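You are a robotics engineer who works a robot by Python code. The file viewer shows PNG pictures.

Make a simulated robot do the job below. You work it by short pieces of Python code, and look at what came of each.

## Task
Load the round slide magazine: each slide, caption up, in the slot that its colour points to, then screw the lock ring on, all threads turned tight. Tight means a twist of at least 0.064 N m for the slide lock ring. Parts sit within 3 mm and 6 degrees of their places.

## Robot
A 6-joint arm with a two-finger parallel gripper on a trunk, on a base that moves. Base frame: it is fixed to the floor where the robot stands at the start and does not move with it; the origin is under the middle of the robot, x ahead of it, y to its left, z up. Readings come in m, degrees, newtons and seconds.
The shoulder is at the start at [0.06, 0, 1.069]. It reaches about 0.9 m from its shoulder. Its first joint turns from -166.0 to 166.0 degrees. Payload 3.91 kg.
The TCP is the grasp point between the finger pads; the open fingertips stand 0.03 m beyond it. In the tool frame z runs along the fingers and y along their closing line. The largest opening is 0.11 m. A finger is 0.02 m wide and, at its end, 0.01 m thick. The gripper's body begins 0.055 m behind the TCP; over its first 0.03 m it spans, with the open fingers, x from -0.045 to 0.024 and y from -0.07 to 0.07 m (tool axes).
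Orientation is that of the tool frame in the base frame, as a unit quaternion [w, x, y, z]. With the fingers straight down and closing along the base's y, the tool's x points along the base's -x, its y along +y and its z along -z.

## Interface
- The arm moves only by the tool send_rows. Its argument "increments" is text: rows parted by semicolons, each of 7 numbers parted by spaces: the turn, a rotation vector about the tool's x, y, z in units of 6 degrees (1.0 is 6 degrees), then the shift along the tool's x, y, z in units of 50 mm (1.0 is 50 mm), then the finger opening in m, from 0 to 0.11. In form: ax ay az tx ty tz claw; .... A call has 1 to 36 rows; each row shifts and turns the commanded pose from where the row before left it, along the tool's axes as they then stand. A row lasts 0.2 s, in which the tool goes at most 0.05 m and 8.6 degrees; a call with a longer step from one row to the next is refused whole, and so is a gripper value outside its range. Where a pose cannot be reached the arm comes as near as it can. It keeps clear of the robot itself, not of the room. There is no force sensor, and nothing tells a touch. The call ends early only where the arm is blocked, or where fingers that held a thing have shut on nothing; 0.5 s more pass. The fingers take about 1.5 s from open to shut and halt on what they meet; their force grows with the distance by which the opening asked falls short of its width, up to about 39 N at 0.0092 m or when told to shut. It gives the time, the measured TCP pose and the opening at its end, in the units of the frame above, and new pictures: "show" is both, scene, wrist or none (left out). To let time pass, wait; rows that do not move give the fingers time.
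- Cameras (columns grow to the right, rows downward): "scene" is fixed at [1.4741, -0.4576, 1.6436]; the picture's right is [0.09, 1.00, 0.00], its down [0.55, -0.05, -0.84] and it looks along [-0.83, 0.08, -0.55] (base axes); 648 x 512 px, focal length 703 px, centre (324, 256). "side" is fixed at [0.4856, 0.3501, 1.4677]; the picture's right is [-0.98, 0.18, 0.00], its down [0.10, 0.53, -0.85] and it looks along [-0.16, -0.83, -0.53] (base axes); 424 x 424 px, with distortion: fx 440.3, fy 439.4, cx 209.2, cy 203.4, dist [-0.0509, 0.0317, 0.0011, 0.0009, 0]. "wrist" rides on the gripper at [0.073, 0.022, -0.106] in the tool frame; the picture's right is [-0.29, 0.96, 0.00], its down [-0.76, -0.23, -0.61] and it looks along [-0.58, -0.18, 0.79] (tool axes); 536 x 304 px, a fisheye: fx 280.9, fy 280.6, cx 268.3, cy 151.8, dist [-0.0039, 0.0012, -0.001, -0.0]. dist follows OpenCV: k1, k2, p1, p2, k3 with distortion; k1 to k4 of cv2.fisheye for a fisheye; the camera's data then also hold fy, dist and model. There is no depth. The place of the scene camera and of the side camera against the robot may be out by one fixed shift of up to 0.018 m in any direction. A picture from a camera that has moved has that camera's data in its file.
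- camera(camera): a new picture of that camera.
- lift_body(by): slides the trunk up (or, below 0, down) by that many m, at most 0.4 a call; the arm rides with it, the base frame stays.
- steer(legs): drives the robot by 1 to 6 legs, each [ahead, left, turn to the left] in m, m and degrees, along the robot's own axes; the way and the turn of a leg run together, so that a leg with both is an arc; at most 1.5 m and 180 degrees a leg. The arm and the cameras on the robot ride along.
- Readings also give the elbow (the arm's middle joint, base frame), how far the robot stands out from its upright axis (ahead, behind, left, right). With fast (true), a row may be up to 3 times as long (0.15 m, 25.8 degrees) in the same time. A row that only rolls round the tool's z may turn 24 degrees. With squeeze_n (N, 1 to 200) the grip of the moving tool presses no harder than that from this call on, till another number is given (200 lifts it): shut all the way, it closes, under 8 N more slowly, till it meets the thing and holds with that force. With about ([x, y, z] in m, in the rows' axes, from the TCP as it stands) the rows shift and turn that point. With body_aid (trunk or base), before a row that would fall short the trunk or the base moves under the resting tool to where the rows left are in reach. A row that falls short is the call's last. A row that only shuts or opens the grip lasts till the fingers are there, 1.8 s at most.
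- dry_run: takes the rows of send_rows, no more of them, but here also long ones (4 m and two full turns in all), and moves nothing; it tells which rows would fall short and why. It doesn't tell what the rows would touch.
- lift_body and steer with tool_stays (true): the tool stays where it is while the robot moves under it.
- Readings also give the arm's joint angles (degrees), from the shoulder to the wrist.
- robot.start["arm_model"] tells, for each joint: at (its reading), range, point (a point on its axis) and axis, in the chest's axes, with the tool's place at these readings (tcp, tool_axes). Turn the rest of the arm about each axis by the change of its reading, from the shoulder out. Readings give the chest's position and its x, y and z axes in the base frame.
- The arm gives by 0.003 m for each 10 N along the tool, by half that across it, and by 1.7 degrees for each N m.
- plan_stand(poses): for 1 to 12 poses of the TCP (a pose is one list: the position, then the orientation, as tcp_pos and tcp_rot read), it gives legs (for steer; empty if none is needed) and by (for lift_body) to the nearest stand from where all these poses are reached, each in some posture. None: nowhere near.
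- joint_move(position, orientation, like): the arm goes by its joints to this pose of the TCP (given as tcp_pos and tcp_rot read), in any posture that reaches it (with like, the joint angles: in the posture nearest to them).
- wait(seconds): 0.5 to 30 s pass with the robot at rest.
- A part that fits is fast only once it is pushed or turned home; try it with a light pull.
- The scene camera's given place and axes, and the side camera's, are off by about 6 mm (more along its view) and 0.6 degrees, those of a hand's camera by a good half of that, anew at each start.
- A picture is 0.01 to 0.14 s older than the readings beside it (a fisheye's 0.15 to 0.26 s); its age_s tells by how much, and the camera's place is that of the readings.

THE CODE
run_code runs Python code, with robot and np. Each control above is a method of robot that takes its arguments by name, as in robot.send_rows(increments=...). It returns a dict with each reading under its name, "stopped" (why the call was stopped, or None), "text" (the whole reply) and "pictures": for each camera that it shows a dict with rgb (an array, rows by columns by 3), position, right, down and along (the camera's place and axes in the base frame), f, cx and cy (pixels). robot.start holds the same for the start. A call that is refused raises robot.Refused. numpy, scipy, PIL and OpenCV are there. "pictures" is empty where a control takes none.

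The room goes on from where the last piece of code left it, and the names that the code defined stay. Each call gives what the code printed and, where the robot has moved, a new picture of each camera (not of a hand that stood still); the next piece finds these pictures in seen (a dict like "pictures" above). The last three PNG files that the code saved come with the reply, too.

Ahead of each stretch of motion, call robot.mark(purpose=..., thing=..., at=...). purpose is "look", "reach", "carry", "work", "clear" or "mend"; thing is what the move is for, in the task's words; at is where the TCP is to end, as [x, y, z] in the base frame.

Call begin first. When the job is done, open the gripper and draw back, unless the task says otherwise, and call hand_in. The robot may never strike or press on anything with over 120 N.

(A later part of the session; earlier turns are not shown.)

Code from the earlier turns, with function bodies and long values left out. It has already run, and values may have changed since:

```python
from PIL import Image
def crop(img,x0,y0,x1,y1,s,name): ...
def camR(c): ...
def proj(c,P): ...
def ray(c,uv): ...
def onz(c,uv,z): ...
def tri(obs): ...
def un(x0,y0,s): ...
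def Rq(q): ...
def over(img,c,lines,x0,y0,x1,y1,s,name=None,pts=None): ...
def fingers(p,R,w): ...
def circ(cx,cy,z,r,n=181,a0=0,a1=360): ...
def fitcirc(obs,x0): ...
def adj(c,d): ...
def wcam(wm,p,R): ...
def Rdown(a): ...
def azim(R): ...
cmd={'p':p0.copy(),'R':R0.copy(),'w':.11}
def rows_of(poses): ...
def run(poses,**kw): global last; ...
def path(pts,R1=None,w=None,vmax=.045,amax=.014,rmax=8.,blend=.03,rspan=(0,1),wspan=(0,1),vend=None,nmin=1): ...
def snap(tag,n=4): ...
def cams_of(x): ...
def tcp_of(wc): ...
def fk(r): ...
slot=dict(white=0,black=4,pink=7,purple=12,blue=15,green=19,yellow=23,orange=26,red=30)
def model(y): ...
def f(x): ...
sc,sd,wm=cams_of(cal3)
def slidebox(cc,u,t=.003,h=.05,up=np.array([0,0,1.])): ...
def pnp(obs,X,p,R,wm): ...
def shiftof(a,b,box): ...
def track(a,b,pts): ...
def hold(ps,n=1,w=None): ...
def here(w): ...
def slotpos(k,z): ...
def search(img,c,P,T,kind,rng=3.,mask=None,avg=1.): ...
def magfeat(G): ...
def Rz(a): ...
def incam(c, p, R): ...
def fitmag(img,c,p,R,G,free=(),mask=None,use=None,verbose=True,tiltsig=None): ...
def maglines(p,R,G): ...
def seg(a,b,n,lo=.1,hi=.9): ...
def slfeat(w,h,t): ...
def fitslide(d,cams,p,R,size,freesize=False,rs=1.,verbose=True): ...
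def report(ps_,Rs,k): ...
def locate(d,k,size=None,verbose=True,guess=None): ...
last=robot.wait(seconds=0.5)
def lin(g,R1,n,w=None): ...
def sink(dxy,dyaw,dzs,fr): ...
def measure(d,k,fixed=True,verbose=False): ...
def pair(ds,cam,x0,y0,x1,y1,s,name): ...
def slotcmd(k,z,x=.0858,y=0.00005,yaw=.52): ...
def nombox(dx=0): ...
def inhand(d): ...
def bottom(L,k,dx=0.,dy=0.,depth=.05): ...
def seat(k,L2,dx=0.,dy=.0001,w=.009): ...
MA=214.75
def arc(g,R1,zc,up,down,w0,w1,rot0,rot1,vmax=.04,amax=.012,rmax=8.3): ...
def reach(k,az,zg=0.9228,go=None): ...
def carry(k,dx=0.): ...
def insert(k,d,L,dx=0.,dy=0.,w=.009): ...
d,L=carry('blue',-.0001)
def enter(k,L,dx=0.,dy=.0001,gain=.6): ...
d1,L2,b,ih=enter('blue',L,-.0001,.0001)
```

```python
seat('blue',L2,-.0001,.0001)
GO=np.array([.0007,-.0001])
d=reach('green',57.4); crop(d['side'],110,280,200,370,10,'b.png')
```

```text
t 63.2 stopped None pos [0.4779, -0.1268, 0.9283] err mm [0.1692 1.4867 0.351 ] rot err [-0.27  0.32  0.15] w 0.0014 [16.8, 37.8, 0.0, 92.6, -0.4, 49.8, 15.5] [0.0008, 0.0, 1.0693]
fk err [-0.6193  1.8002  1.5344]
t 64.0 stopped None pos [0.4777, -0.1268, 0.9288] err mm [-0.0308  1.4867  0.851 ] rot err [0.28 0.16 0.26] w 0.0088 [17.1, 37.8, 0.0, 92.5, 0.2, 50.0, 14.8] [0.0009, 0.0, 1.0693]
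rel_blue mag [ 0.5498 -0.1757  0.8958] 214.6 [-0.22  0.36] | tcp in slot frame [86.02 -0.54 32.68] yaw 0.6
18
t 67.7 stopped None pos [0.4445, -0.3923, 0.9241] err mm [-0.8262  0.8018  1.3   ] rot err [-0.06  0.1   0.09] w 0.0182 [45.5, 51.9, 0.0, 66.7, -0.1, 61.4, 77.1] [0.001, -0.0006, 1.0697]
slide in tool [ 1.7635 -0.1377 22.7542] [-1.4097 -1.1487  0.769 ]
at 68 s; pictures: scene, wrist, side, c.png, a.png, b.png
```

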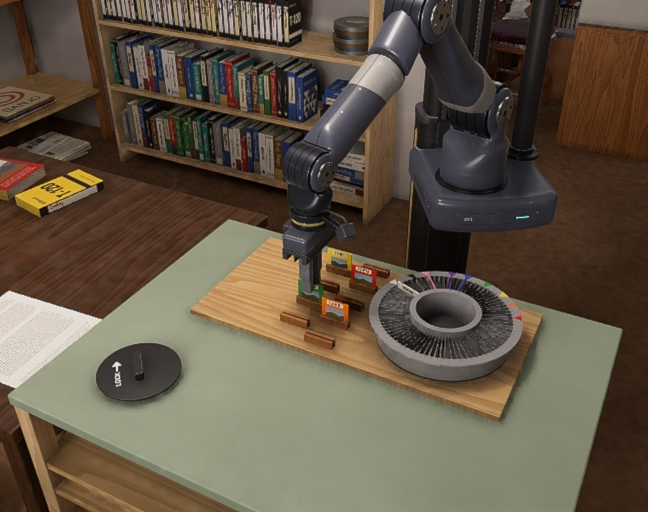

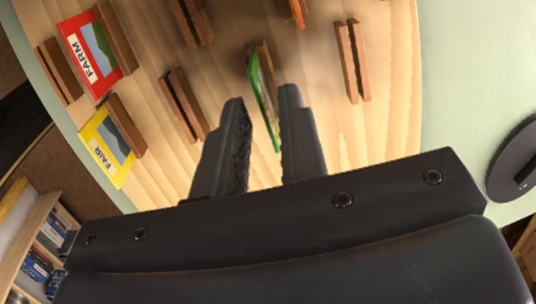

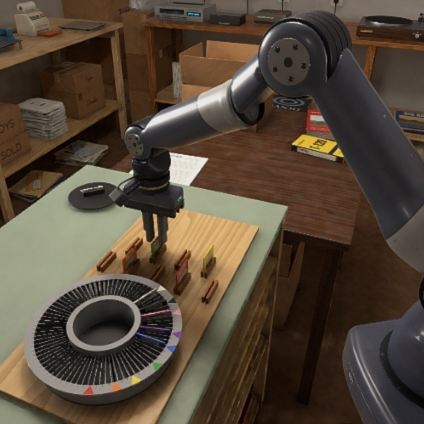

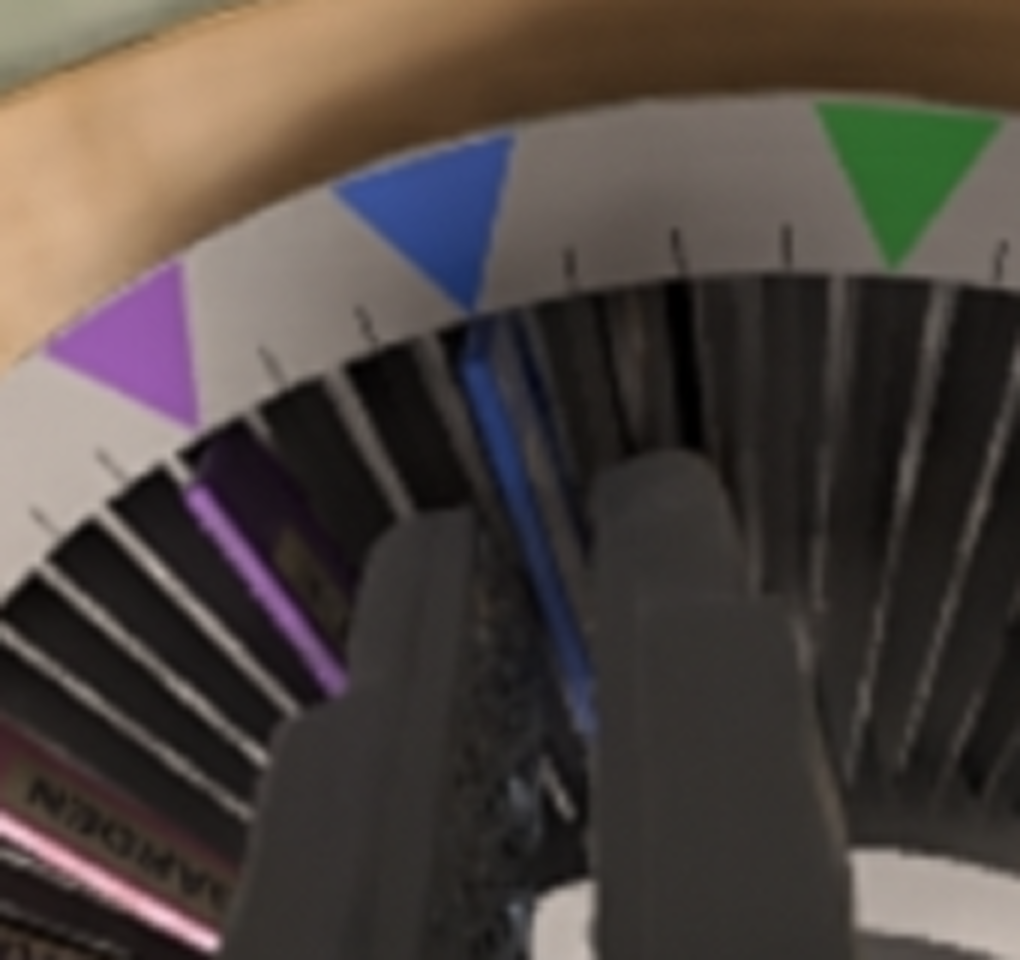

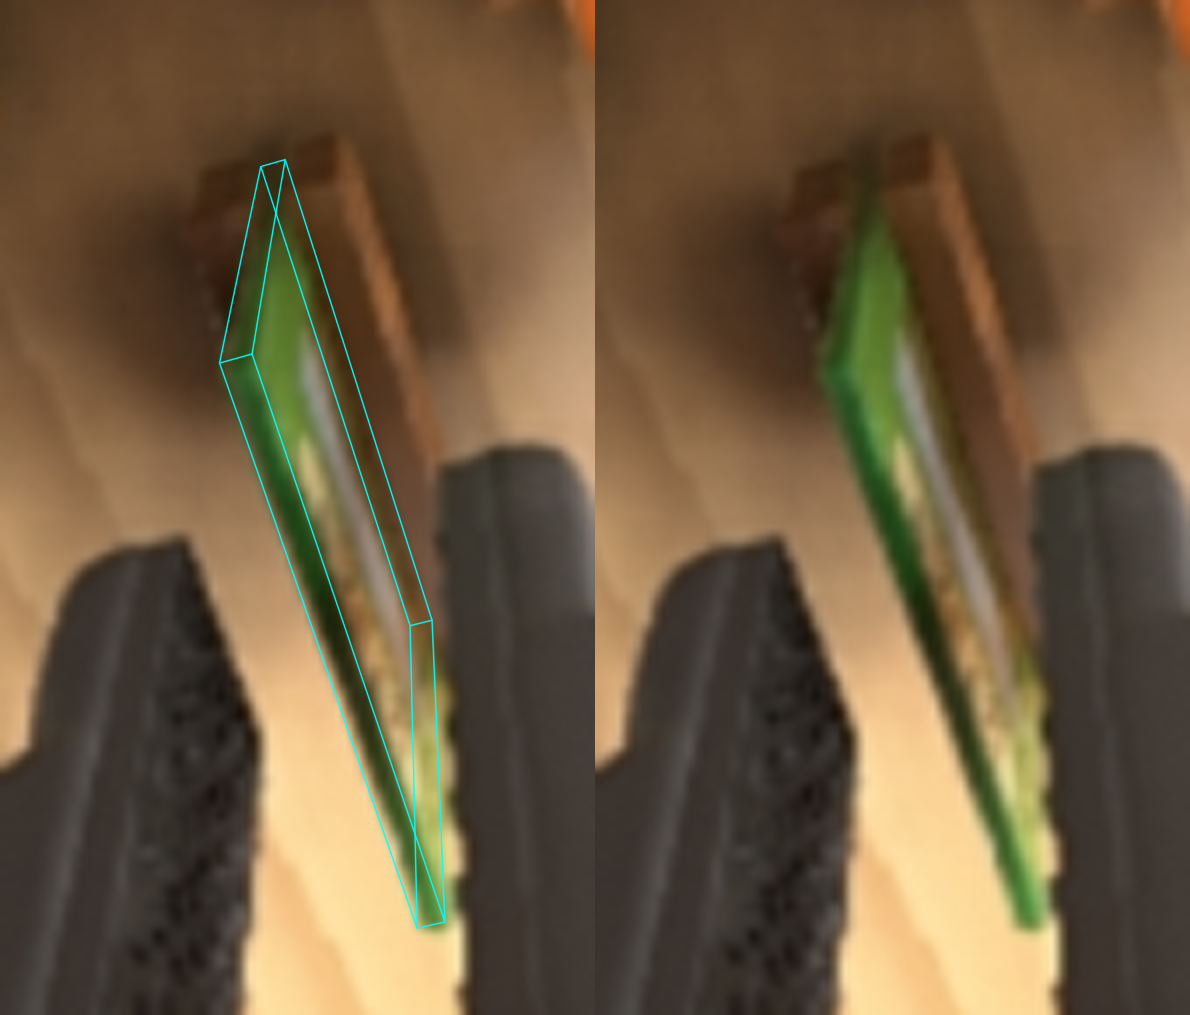

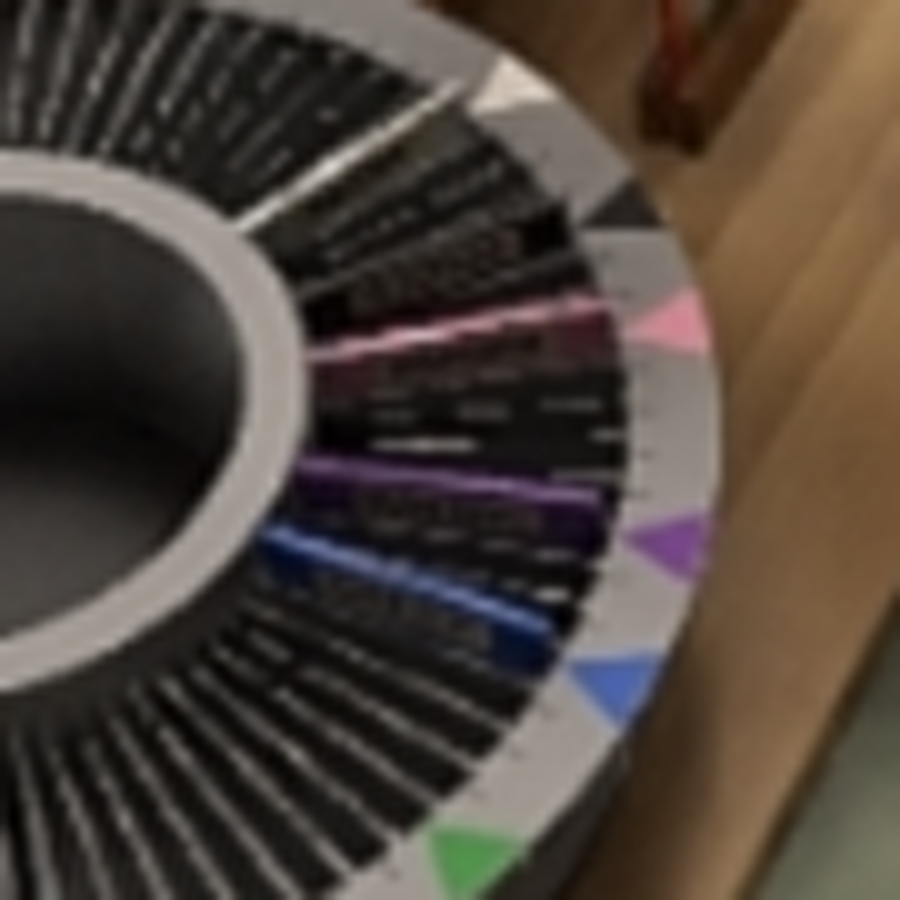

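```python
MP=np.array([.5501,-.1752,.8959]); MA=214.65
d,L=carry('green',-.0003)
```

```text
t 69.4 stopped None pos [0.4445, -0.3919, 0.924] err mm [-0.8262  1.2018  1.2   ] rot err [0.1  0.06 0.09] w 0.0015 [45.5, 51.9, 0.0, 66.8, 0.0, 61.4, 77.0] [0.001, -0.0006, 1.0696]
grip {'tl': 0.37, 'tr': -0.12, 'nl': 0.45, 'nr': 0.39, 'br': -0.8, 'tn': -1.16, 'bn': 2.0}
18
t 73.1 stopped None pos [0.4965, -0.1071, 0.9849] err mm [0.6044 1.2035 2.5   ] rot err [0.3  0.11 0.17] w 0.0015 [13.9, 33.7, 0.0, 87.3, 0.3, 59.2, 36.2] [-0.0001, -0.0006, 1.0685]
{'ro': (87, -0.1, 0.28), 'ri': (87, -0.0, 0.18), 'ho': (19, 0.1, 0.13), 'hi': (19, 0.09, 0.14), 'tick': (32, -0.01, 0.25), 'div': (134, 0.0, 0.3)}
over_green mag [ 0.5484 -0.1759  0.8954] 214.75 [-0.03  0.28] | tcp in slot frame [85.17 -1.87 87.37] yaw 0.42
over {'tl': 0.0, 'tr': 0.25, 'nl': 0.43, 'nr': 0.4, 'br': 0.94, 'tn': -0.13, 'bn': -0.97} (array([ 0.0856, -0.0018,  0.0149]), np.float64(-0.08231018136643797))
at 73 s; pictures: scene, wrist, side, a.png, b.png
```

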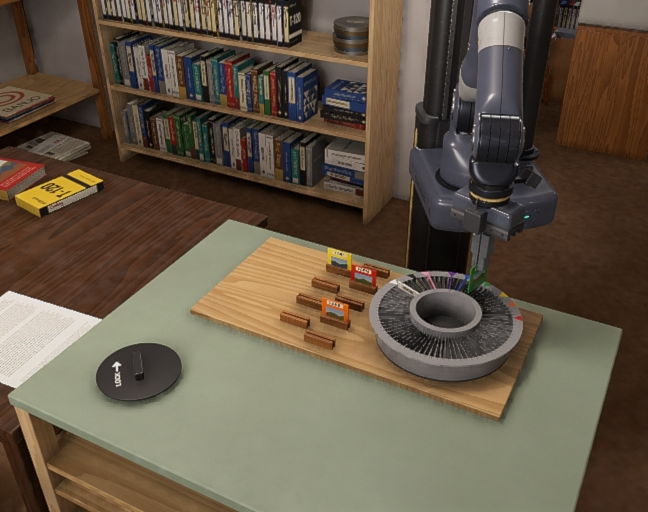

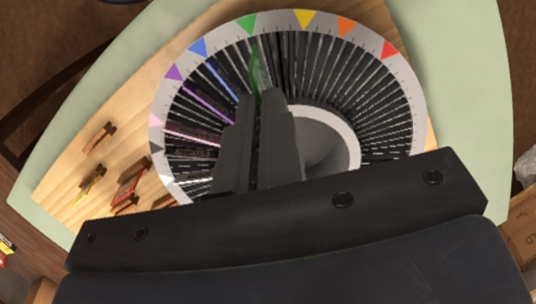

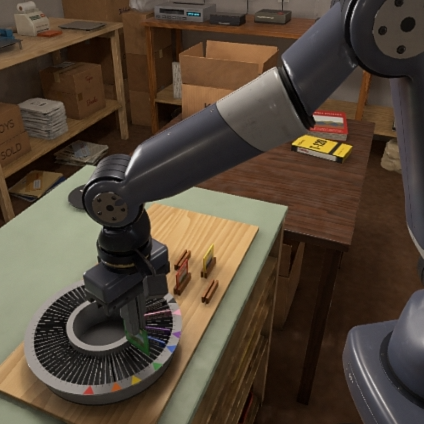

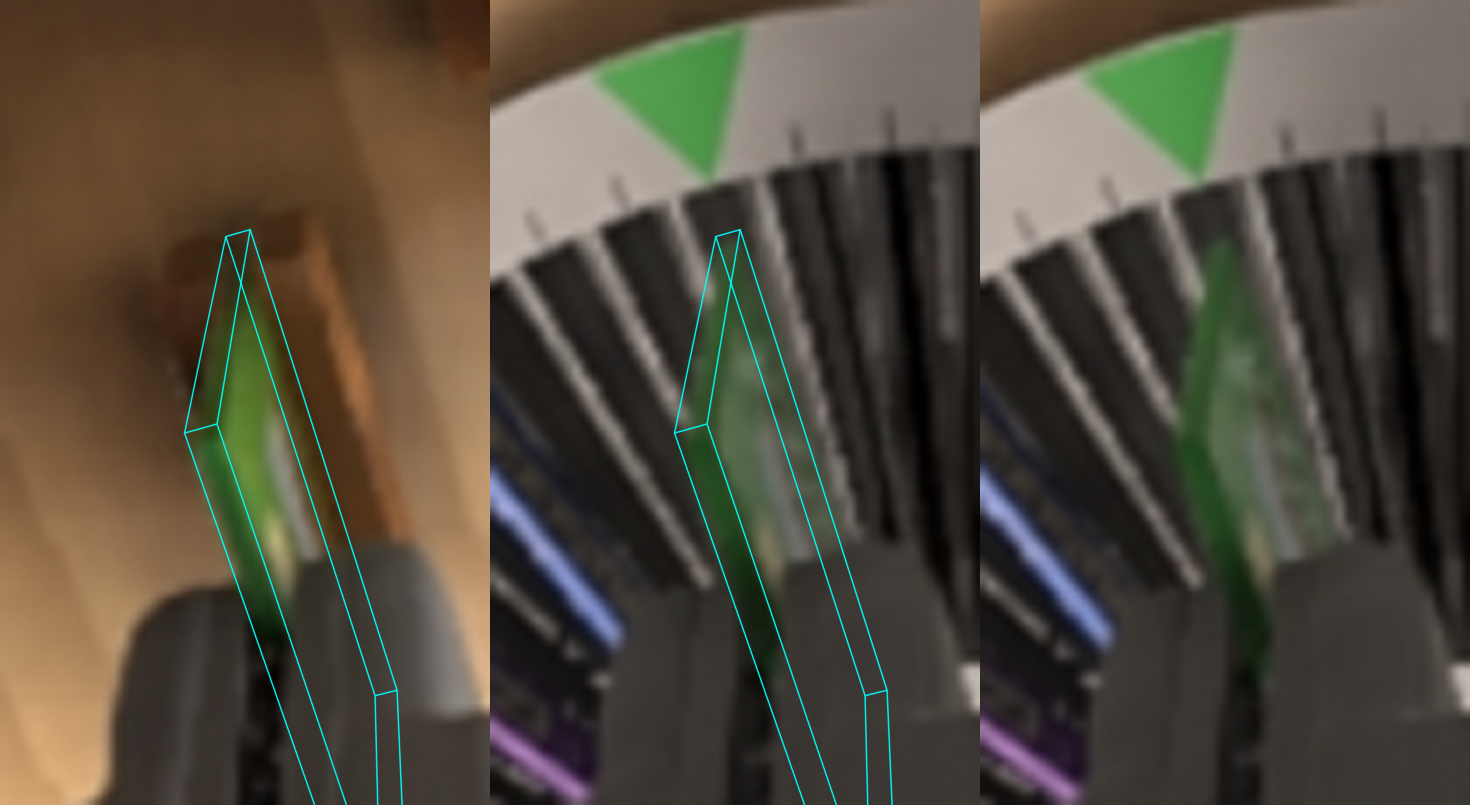

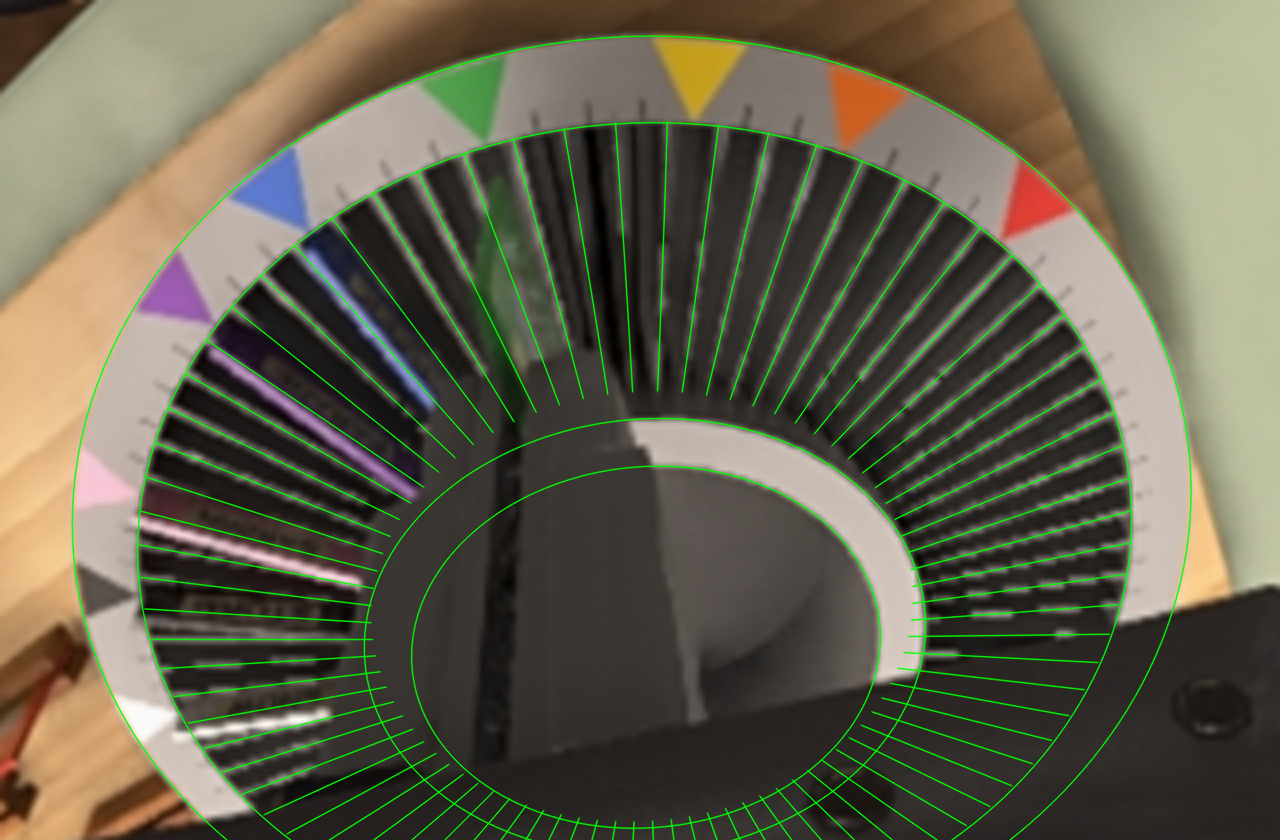

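```python
def nudge(k,L,dx,dy,gain=.75,zb=.0115):
    b,yaw=bottom(L,k,dx,dy)
    corr=Rz(MA-4.5*slot[k])@np.array([.08605-b[0],-b[1],0])*gain; D=max(b[2]-zb,.001)
    run(hold(sink(corr,-yaw*gain,[D*.6,D*.4],[.8]),2)); d=snap('nudge_'+k,3)
    L=locate(d,k,verbose=False); b,yaw=bottom(L,k,dx,dy); print('bottom',b*1e3,round(yaw,2),inhand(d))
    Image.fromarray(np.hstack([over(d['wrist'],wm,nombox(),220,10,290,125,8),over(d['wrist'],wm,[],220,10,290,125,8)])).save('a.png')
    return d,L
d,L=nudge('green',L,-.0008,.0002)
```

```text
t 74.0 stopped None pos [0.4935, -0.1076, 0.9809] err mm [-0.6681  0.9151  1.8651] rot err [0.2  0.16 0.11] w 0.0015 [14.0, 33.7, 0.0, 88.0, 0.3, 58.4, 36.1] [-0.0001, -0.0006, 1.0685]
nudge_green mag [ 0.5491 -0.1758  0.8957] 214.82 [-0.06  0.29] | tcp in slot frame [86.46  0.03 83.75] yaw 0.42
bottom [86.1391 -0.0467 11.2481] -0.08 {'tl': -0.12, 'tr': 0.24, 'nl': 0.35, 'nr': 0.67, 'br': 0.32, 'tn': 0.73, 'bn': None}
at 74 s; pictures: scene, wrist, side, a.png
```

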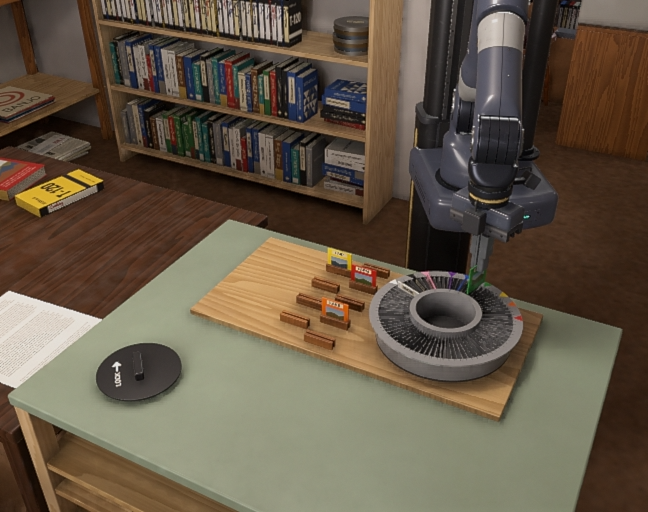

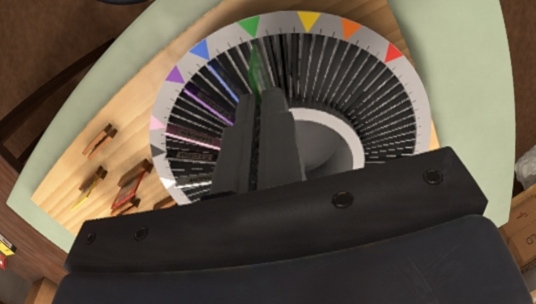

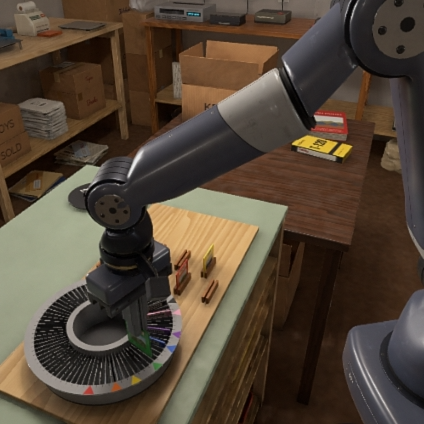

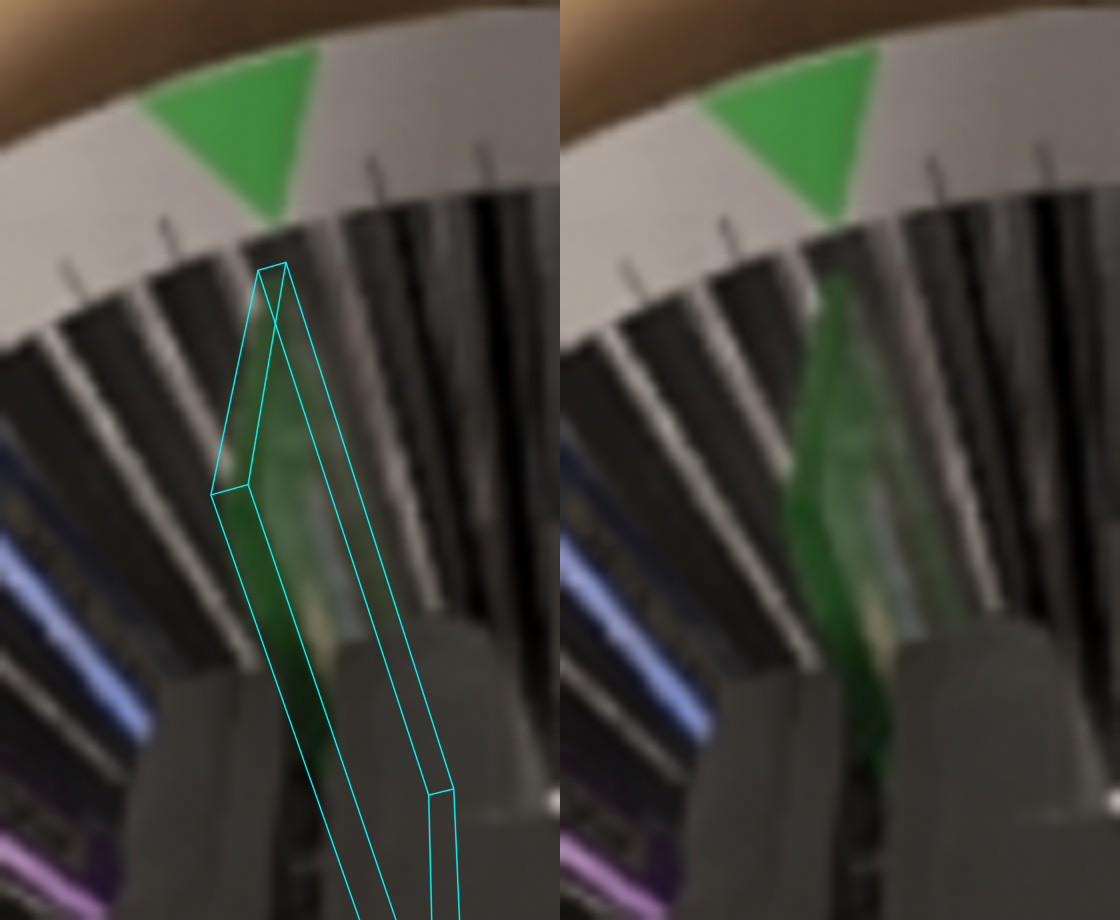

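```python
d1,L2,b,ih=enter('green',L,-.0008,.0002)
pair((d,d1),'wrist',215,10,300,135,8,'a.png'); pair((d,d1),'scene',440,245,520,325,8,'b.png')
```

```text
bottom [86.1391 -0.0467 11.2481] -0.08
t 75.6 stopped None pos [0.494, -0.1081, 0.9631] err mm [-0.1801  0.4742  2.3131] rot err [0.3  0.11 0.06] w 0.0015 [14.0, 35.5, 0.0, 89.1, 0.3, 55.6, 36.1] [-0.0001, -0.0006, 1.0685]
in_green mag [ 0.5493 -0.1756  0.8957] 214.89 [-0.06  0.29] | tcp in slot frame [86.51  0.25 65.51] yaw 0.39
bottom [86.1864  0.1626 -6.9903] -0.11 {'tl': -0.15, 'tr': 0.27, 'nl': 0.47, 'nr': 0.78, 'br': 0.53, 'tn': 1.26, 'bn': -1.93}
at 76 s; pictures: scene, wrist, side, a.png, b.png
```

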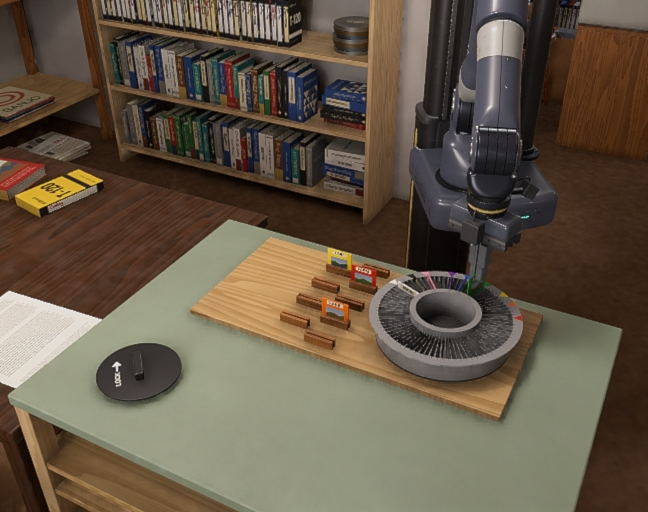

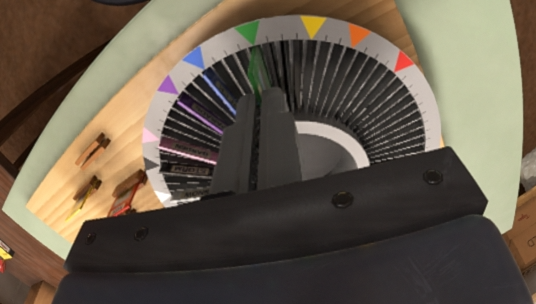

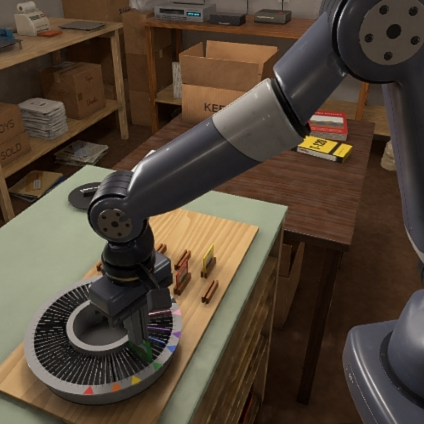

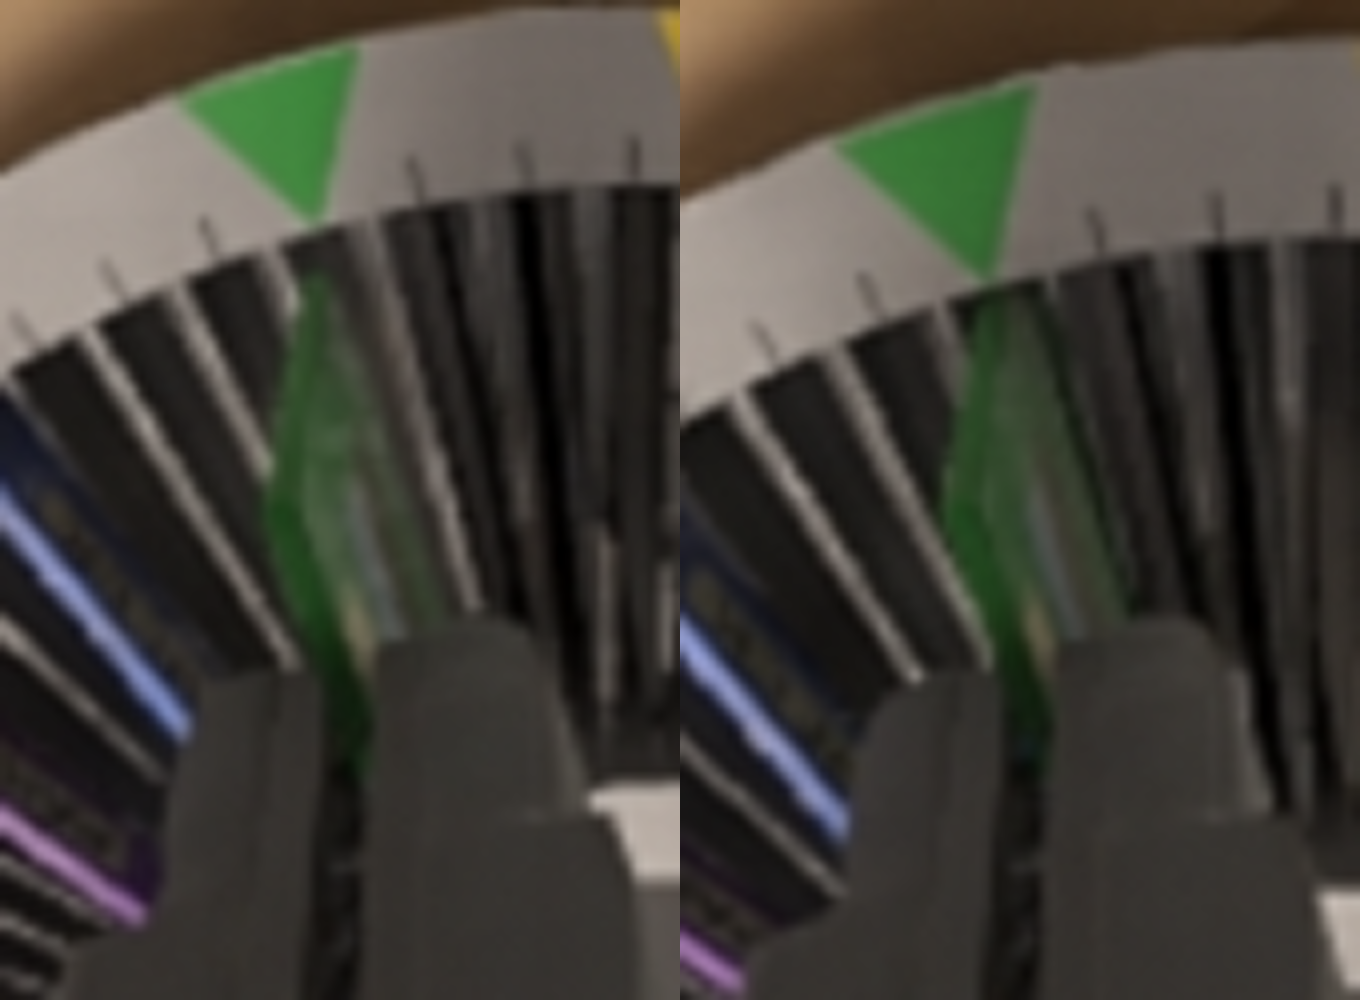

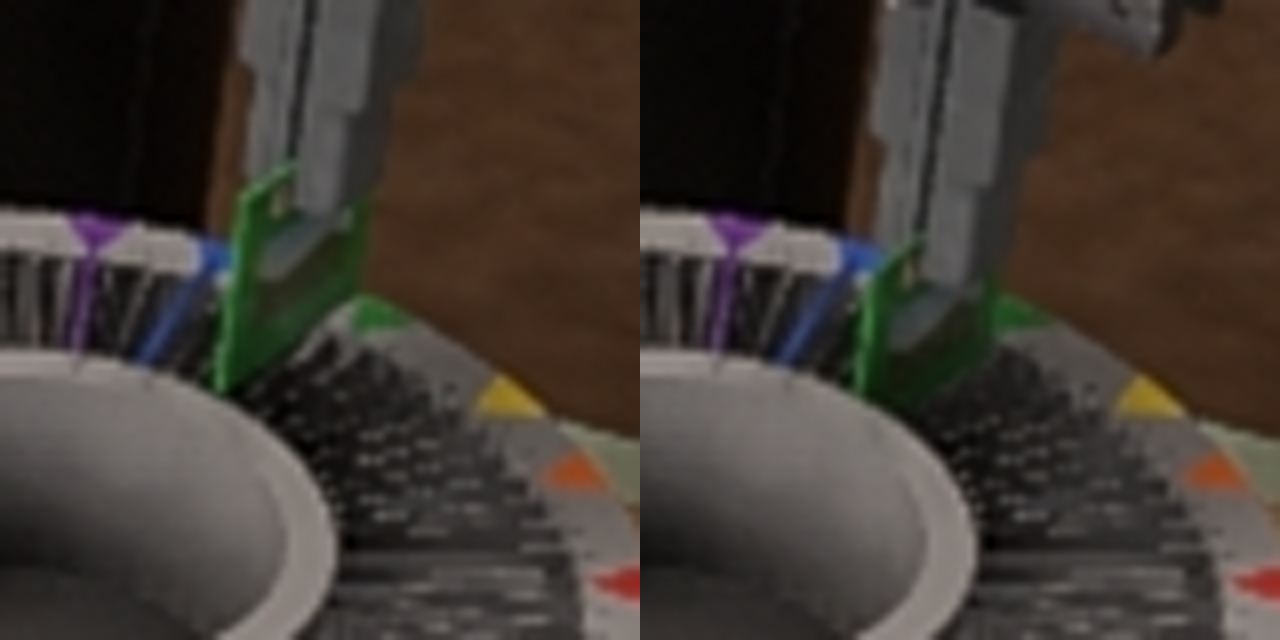

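```python
def seat(k,L2,dx=0.,dy=.0001,w=.009):
    b,yaw=bottom(L2,k,dx,dy,.03); e0=fk(last)[0][2]-cmd['p'][2]
    corr=Rz(MA-4.5*slot[k])@np.array([.086-b[0],-b[1],0])*.7; D=L2[2][2]-.0322
    run(hold(sink(corr,0,D*np.array([.24,.36,.28,.12]),[.6]),1))
    e=fk(last)[0][2]-cmd['p'][2]-e0; print('short by',e*1e3)
    assert e<.002
    robot.mark(purpose='clear',thing=k+' slide',at=cmd['p'].round(4).tolist())
    run(here(w)); d=snap('rel_'+k,3); locate(d,k,verbose=False)
    crop(d['wrist'],170,10,340,170,6,'c.png')
    return d
seat('green',L2,-.0008,.0002)
GO=np.array([.0003,-.0007])
d=reach('yellow',57.4,zg=.9224); crop(d['side'],100,290,190,380,10,'b.png')
```

```text
t 76.7 stopped None pos [0.4938, -0.1081, 0.9276] err mm [-0.5374  0.4322  0.125 ] rot err [0.3  0.11 0.06] w 0.0015 [14.1, 39.1, 0.0, 90.4, 0.4, 50.6, 36.0] [0.0, -0.0006, 1.0685]
short by -0.4826297465778673
t 77.3 stopped None pos [0.4934, -0.1086, 0.9281] err mm [-0.9374 -0.0678  0.625 ] rot err [-0.31  0.15 -0.09] w 0.0088 [13.9, 39.0, 0.0, 90.4, -0.3, 50.6, 36.6] [-0.0001, -0.0006, 1.0685]
rel_green mag [ 0.5504 -0.1744  0.896 ] 214.95 [-0.12 -0.13] | tcp in slot frame [86.49  1.31 31.47] yaw 0.33
16
t 80.7 stopped None pos [0.3475, -0.3304, 0.9248] err mm [-0.1313  0.6663  2.4   ] rot err [0.1  0.06 0.24] w 0.0179 [49.0, 38.5, 0.0, 92.4, 0.2, 49.1, 73.1] [0.0004, -0.0007, 1.068]
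slide in tool [-1.2328 -1.3916 25.4665] [ 1.0674 -0.2109  1.2652]
at 81 s; pictures: scene, wrist, side, c.png, a.png, b.png
```

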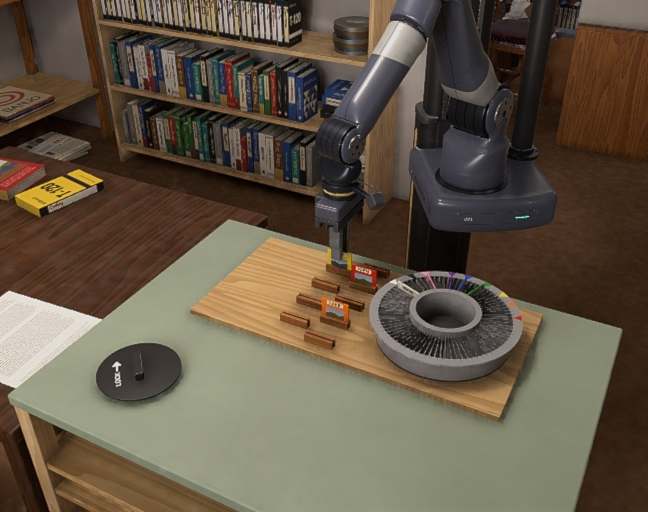

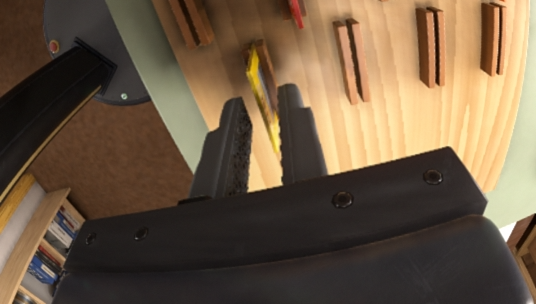

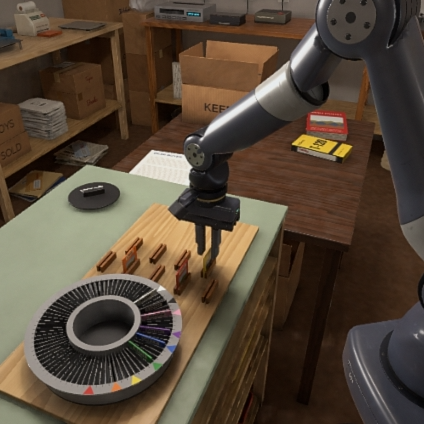

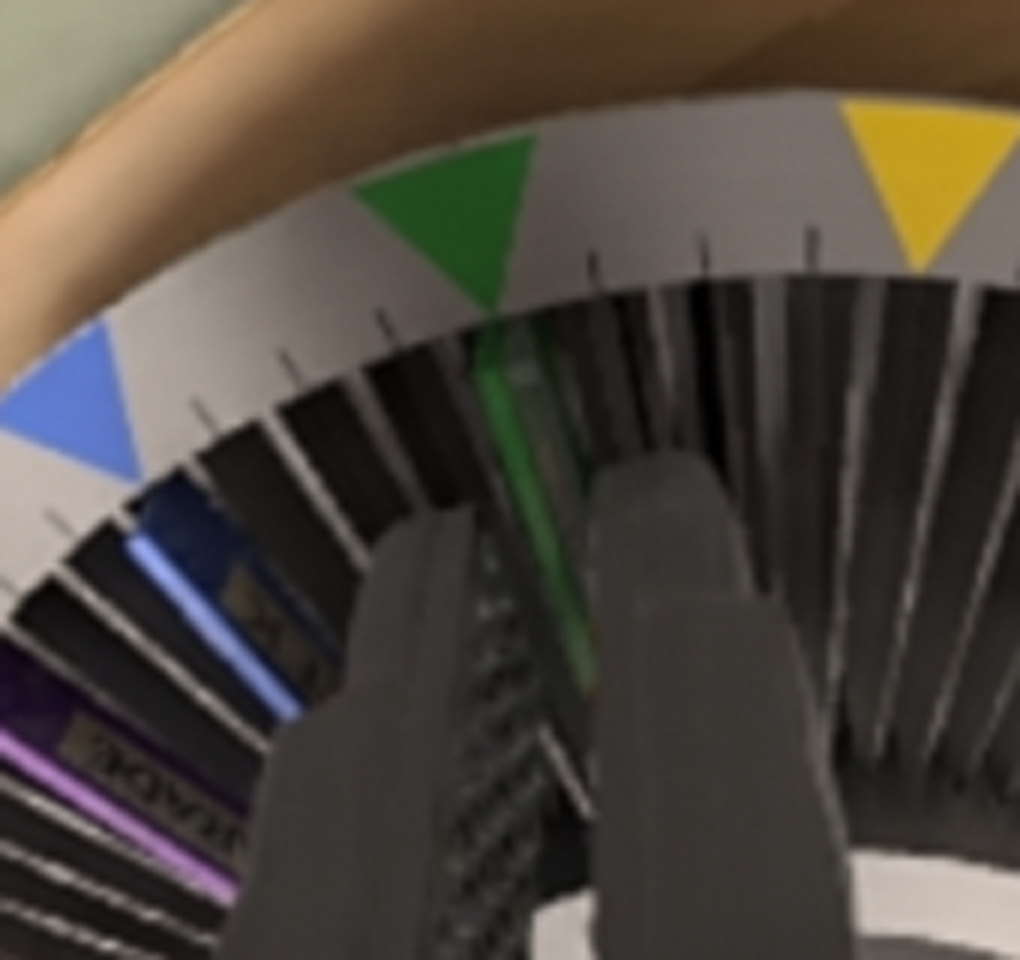

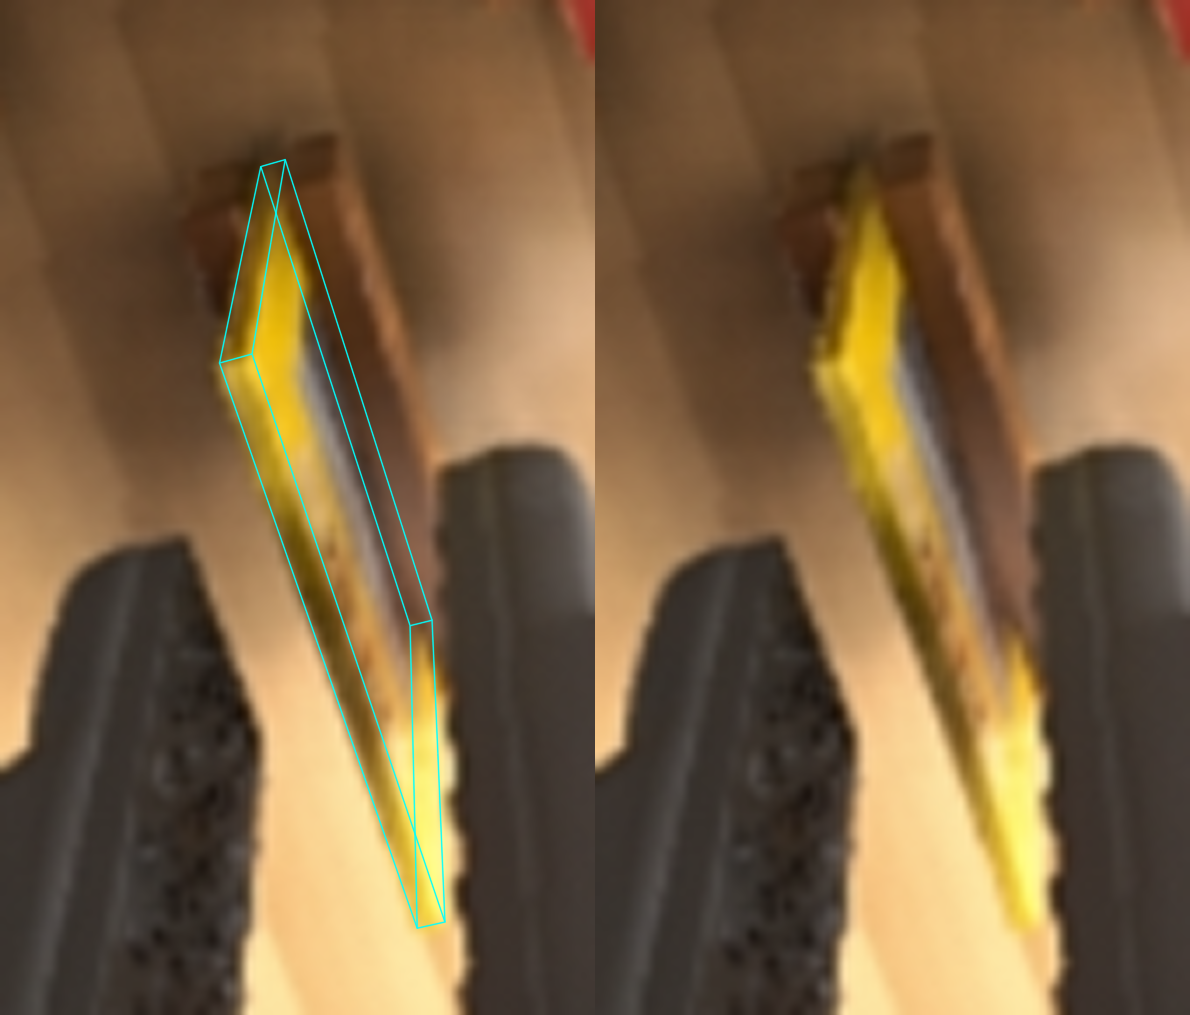

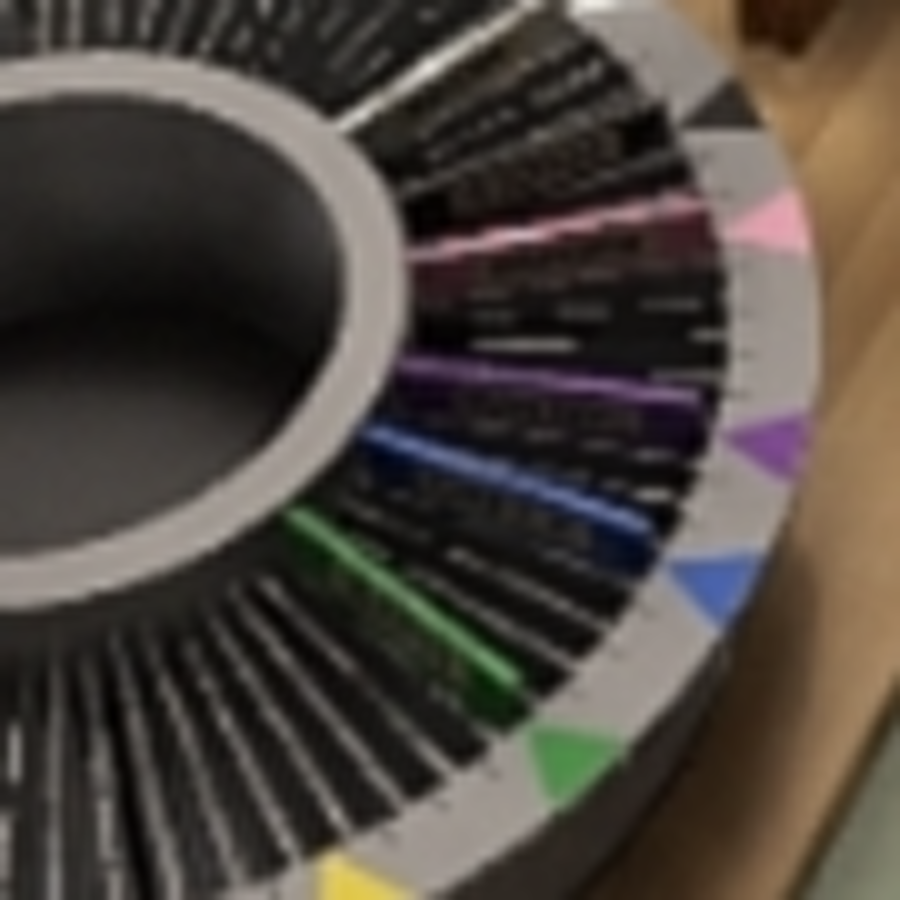

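```python
MP=np.array([.5496,-.1753,.8958]); MA=214.8
d,L=carry('yellow',-.0003)
```

```text
t 82.2 stopped None pos [0.3479, -0.3308, 0.925] err mm [0.2687 0.2663 2.6   ] rot err [0.2  0.11 0.09] w 0.0014 [49.0, 38.7, 0.0, 92.1, 0.0, 49.6, 73.5] [0.0003, -0.0006, 1.068]
grip {'tl': 0.49, 'tr': -0.1, 'nl': -0.28, 'nr': -0.3, 'br': -0.62, 'tn': 0.91, 'bn': -1.87}
18
t 85.9 stopped None pos [0.5179, -0.0928, 0.9854] err mm [-0.6104  2.2087  3.1   ] rot err [-0.06 -0.09 -0.06] w 0.0014 [11.6, 35.8, 0.0, 83.7, 0.1, 60.4, 56.5] [0.0004, 0.0006, 1.068]
{'ro': (87, -0.1, 0.26), 'ri': (88, 0.09, 0.21), 'ho': (19, 0.11, 0.1), 'hi': (20, 0.01, 0.13), 'tick': (35, -0.09, 0.2), 'div': (133, 0.0, 0.2)}
over_yellow mag [ 0.5497 -0.1758  0.8945] 214.85 [0.15 0.05] | tcp in slot frame [86.63 -0.15 87.84] yaw 0.47
over {'tl': -0.15, 'tr': 0.2, 'nl': -0.06, 'nr': 0.39, 'br': 0.36, 'tn': 0.81, 'bn': 0.4} (array([ 0.0868, -0.0001,  0.0153]), np.float64(-0.033791076976967815))
at 86 s; pictures: scene, wrist, side, a.png, b.png
```

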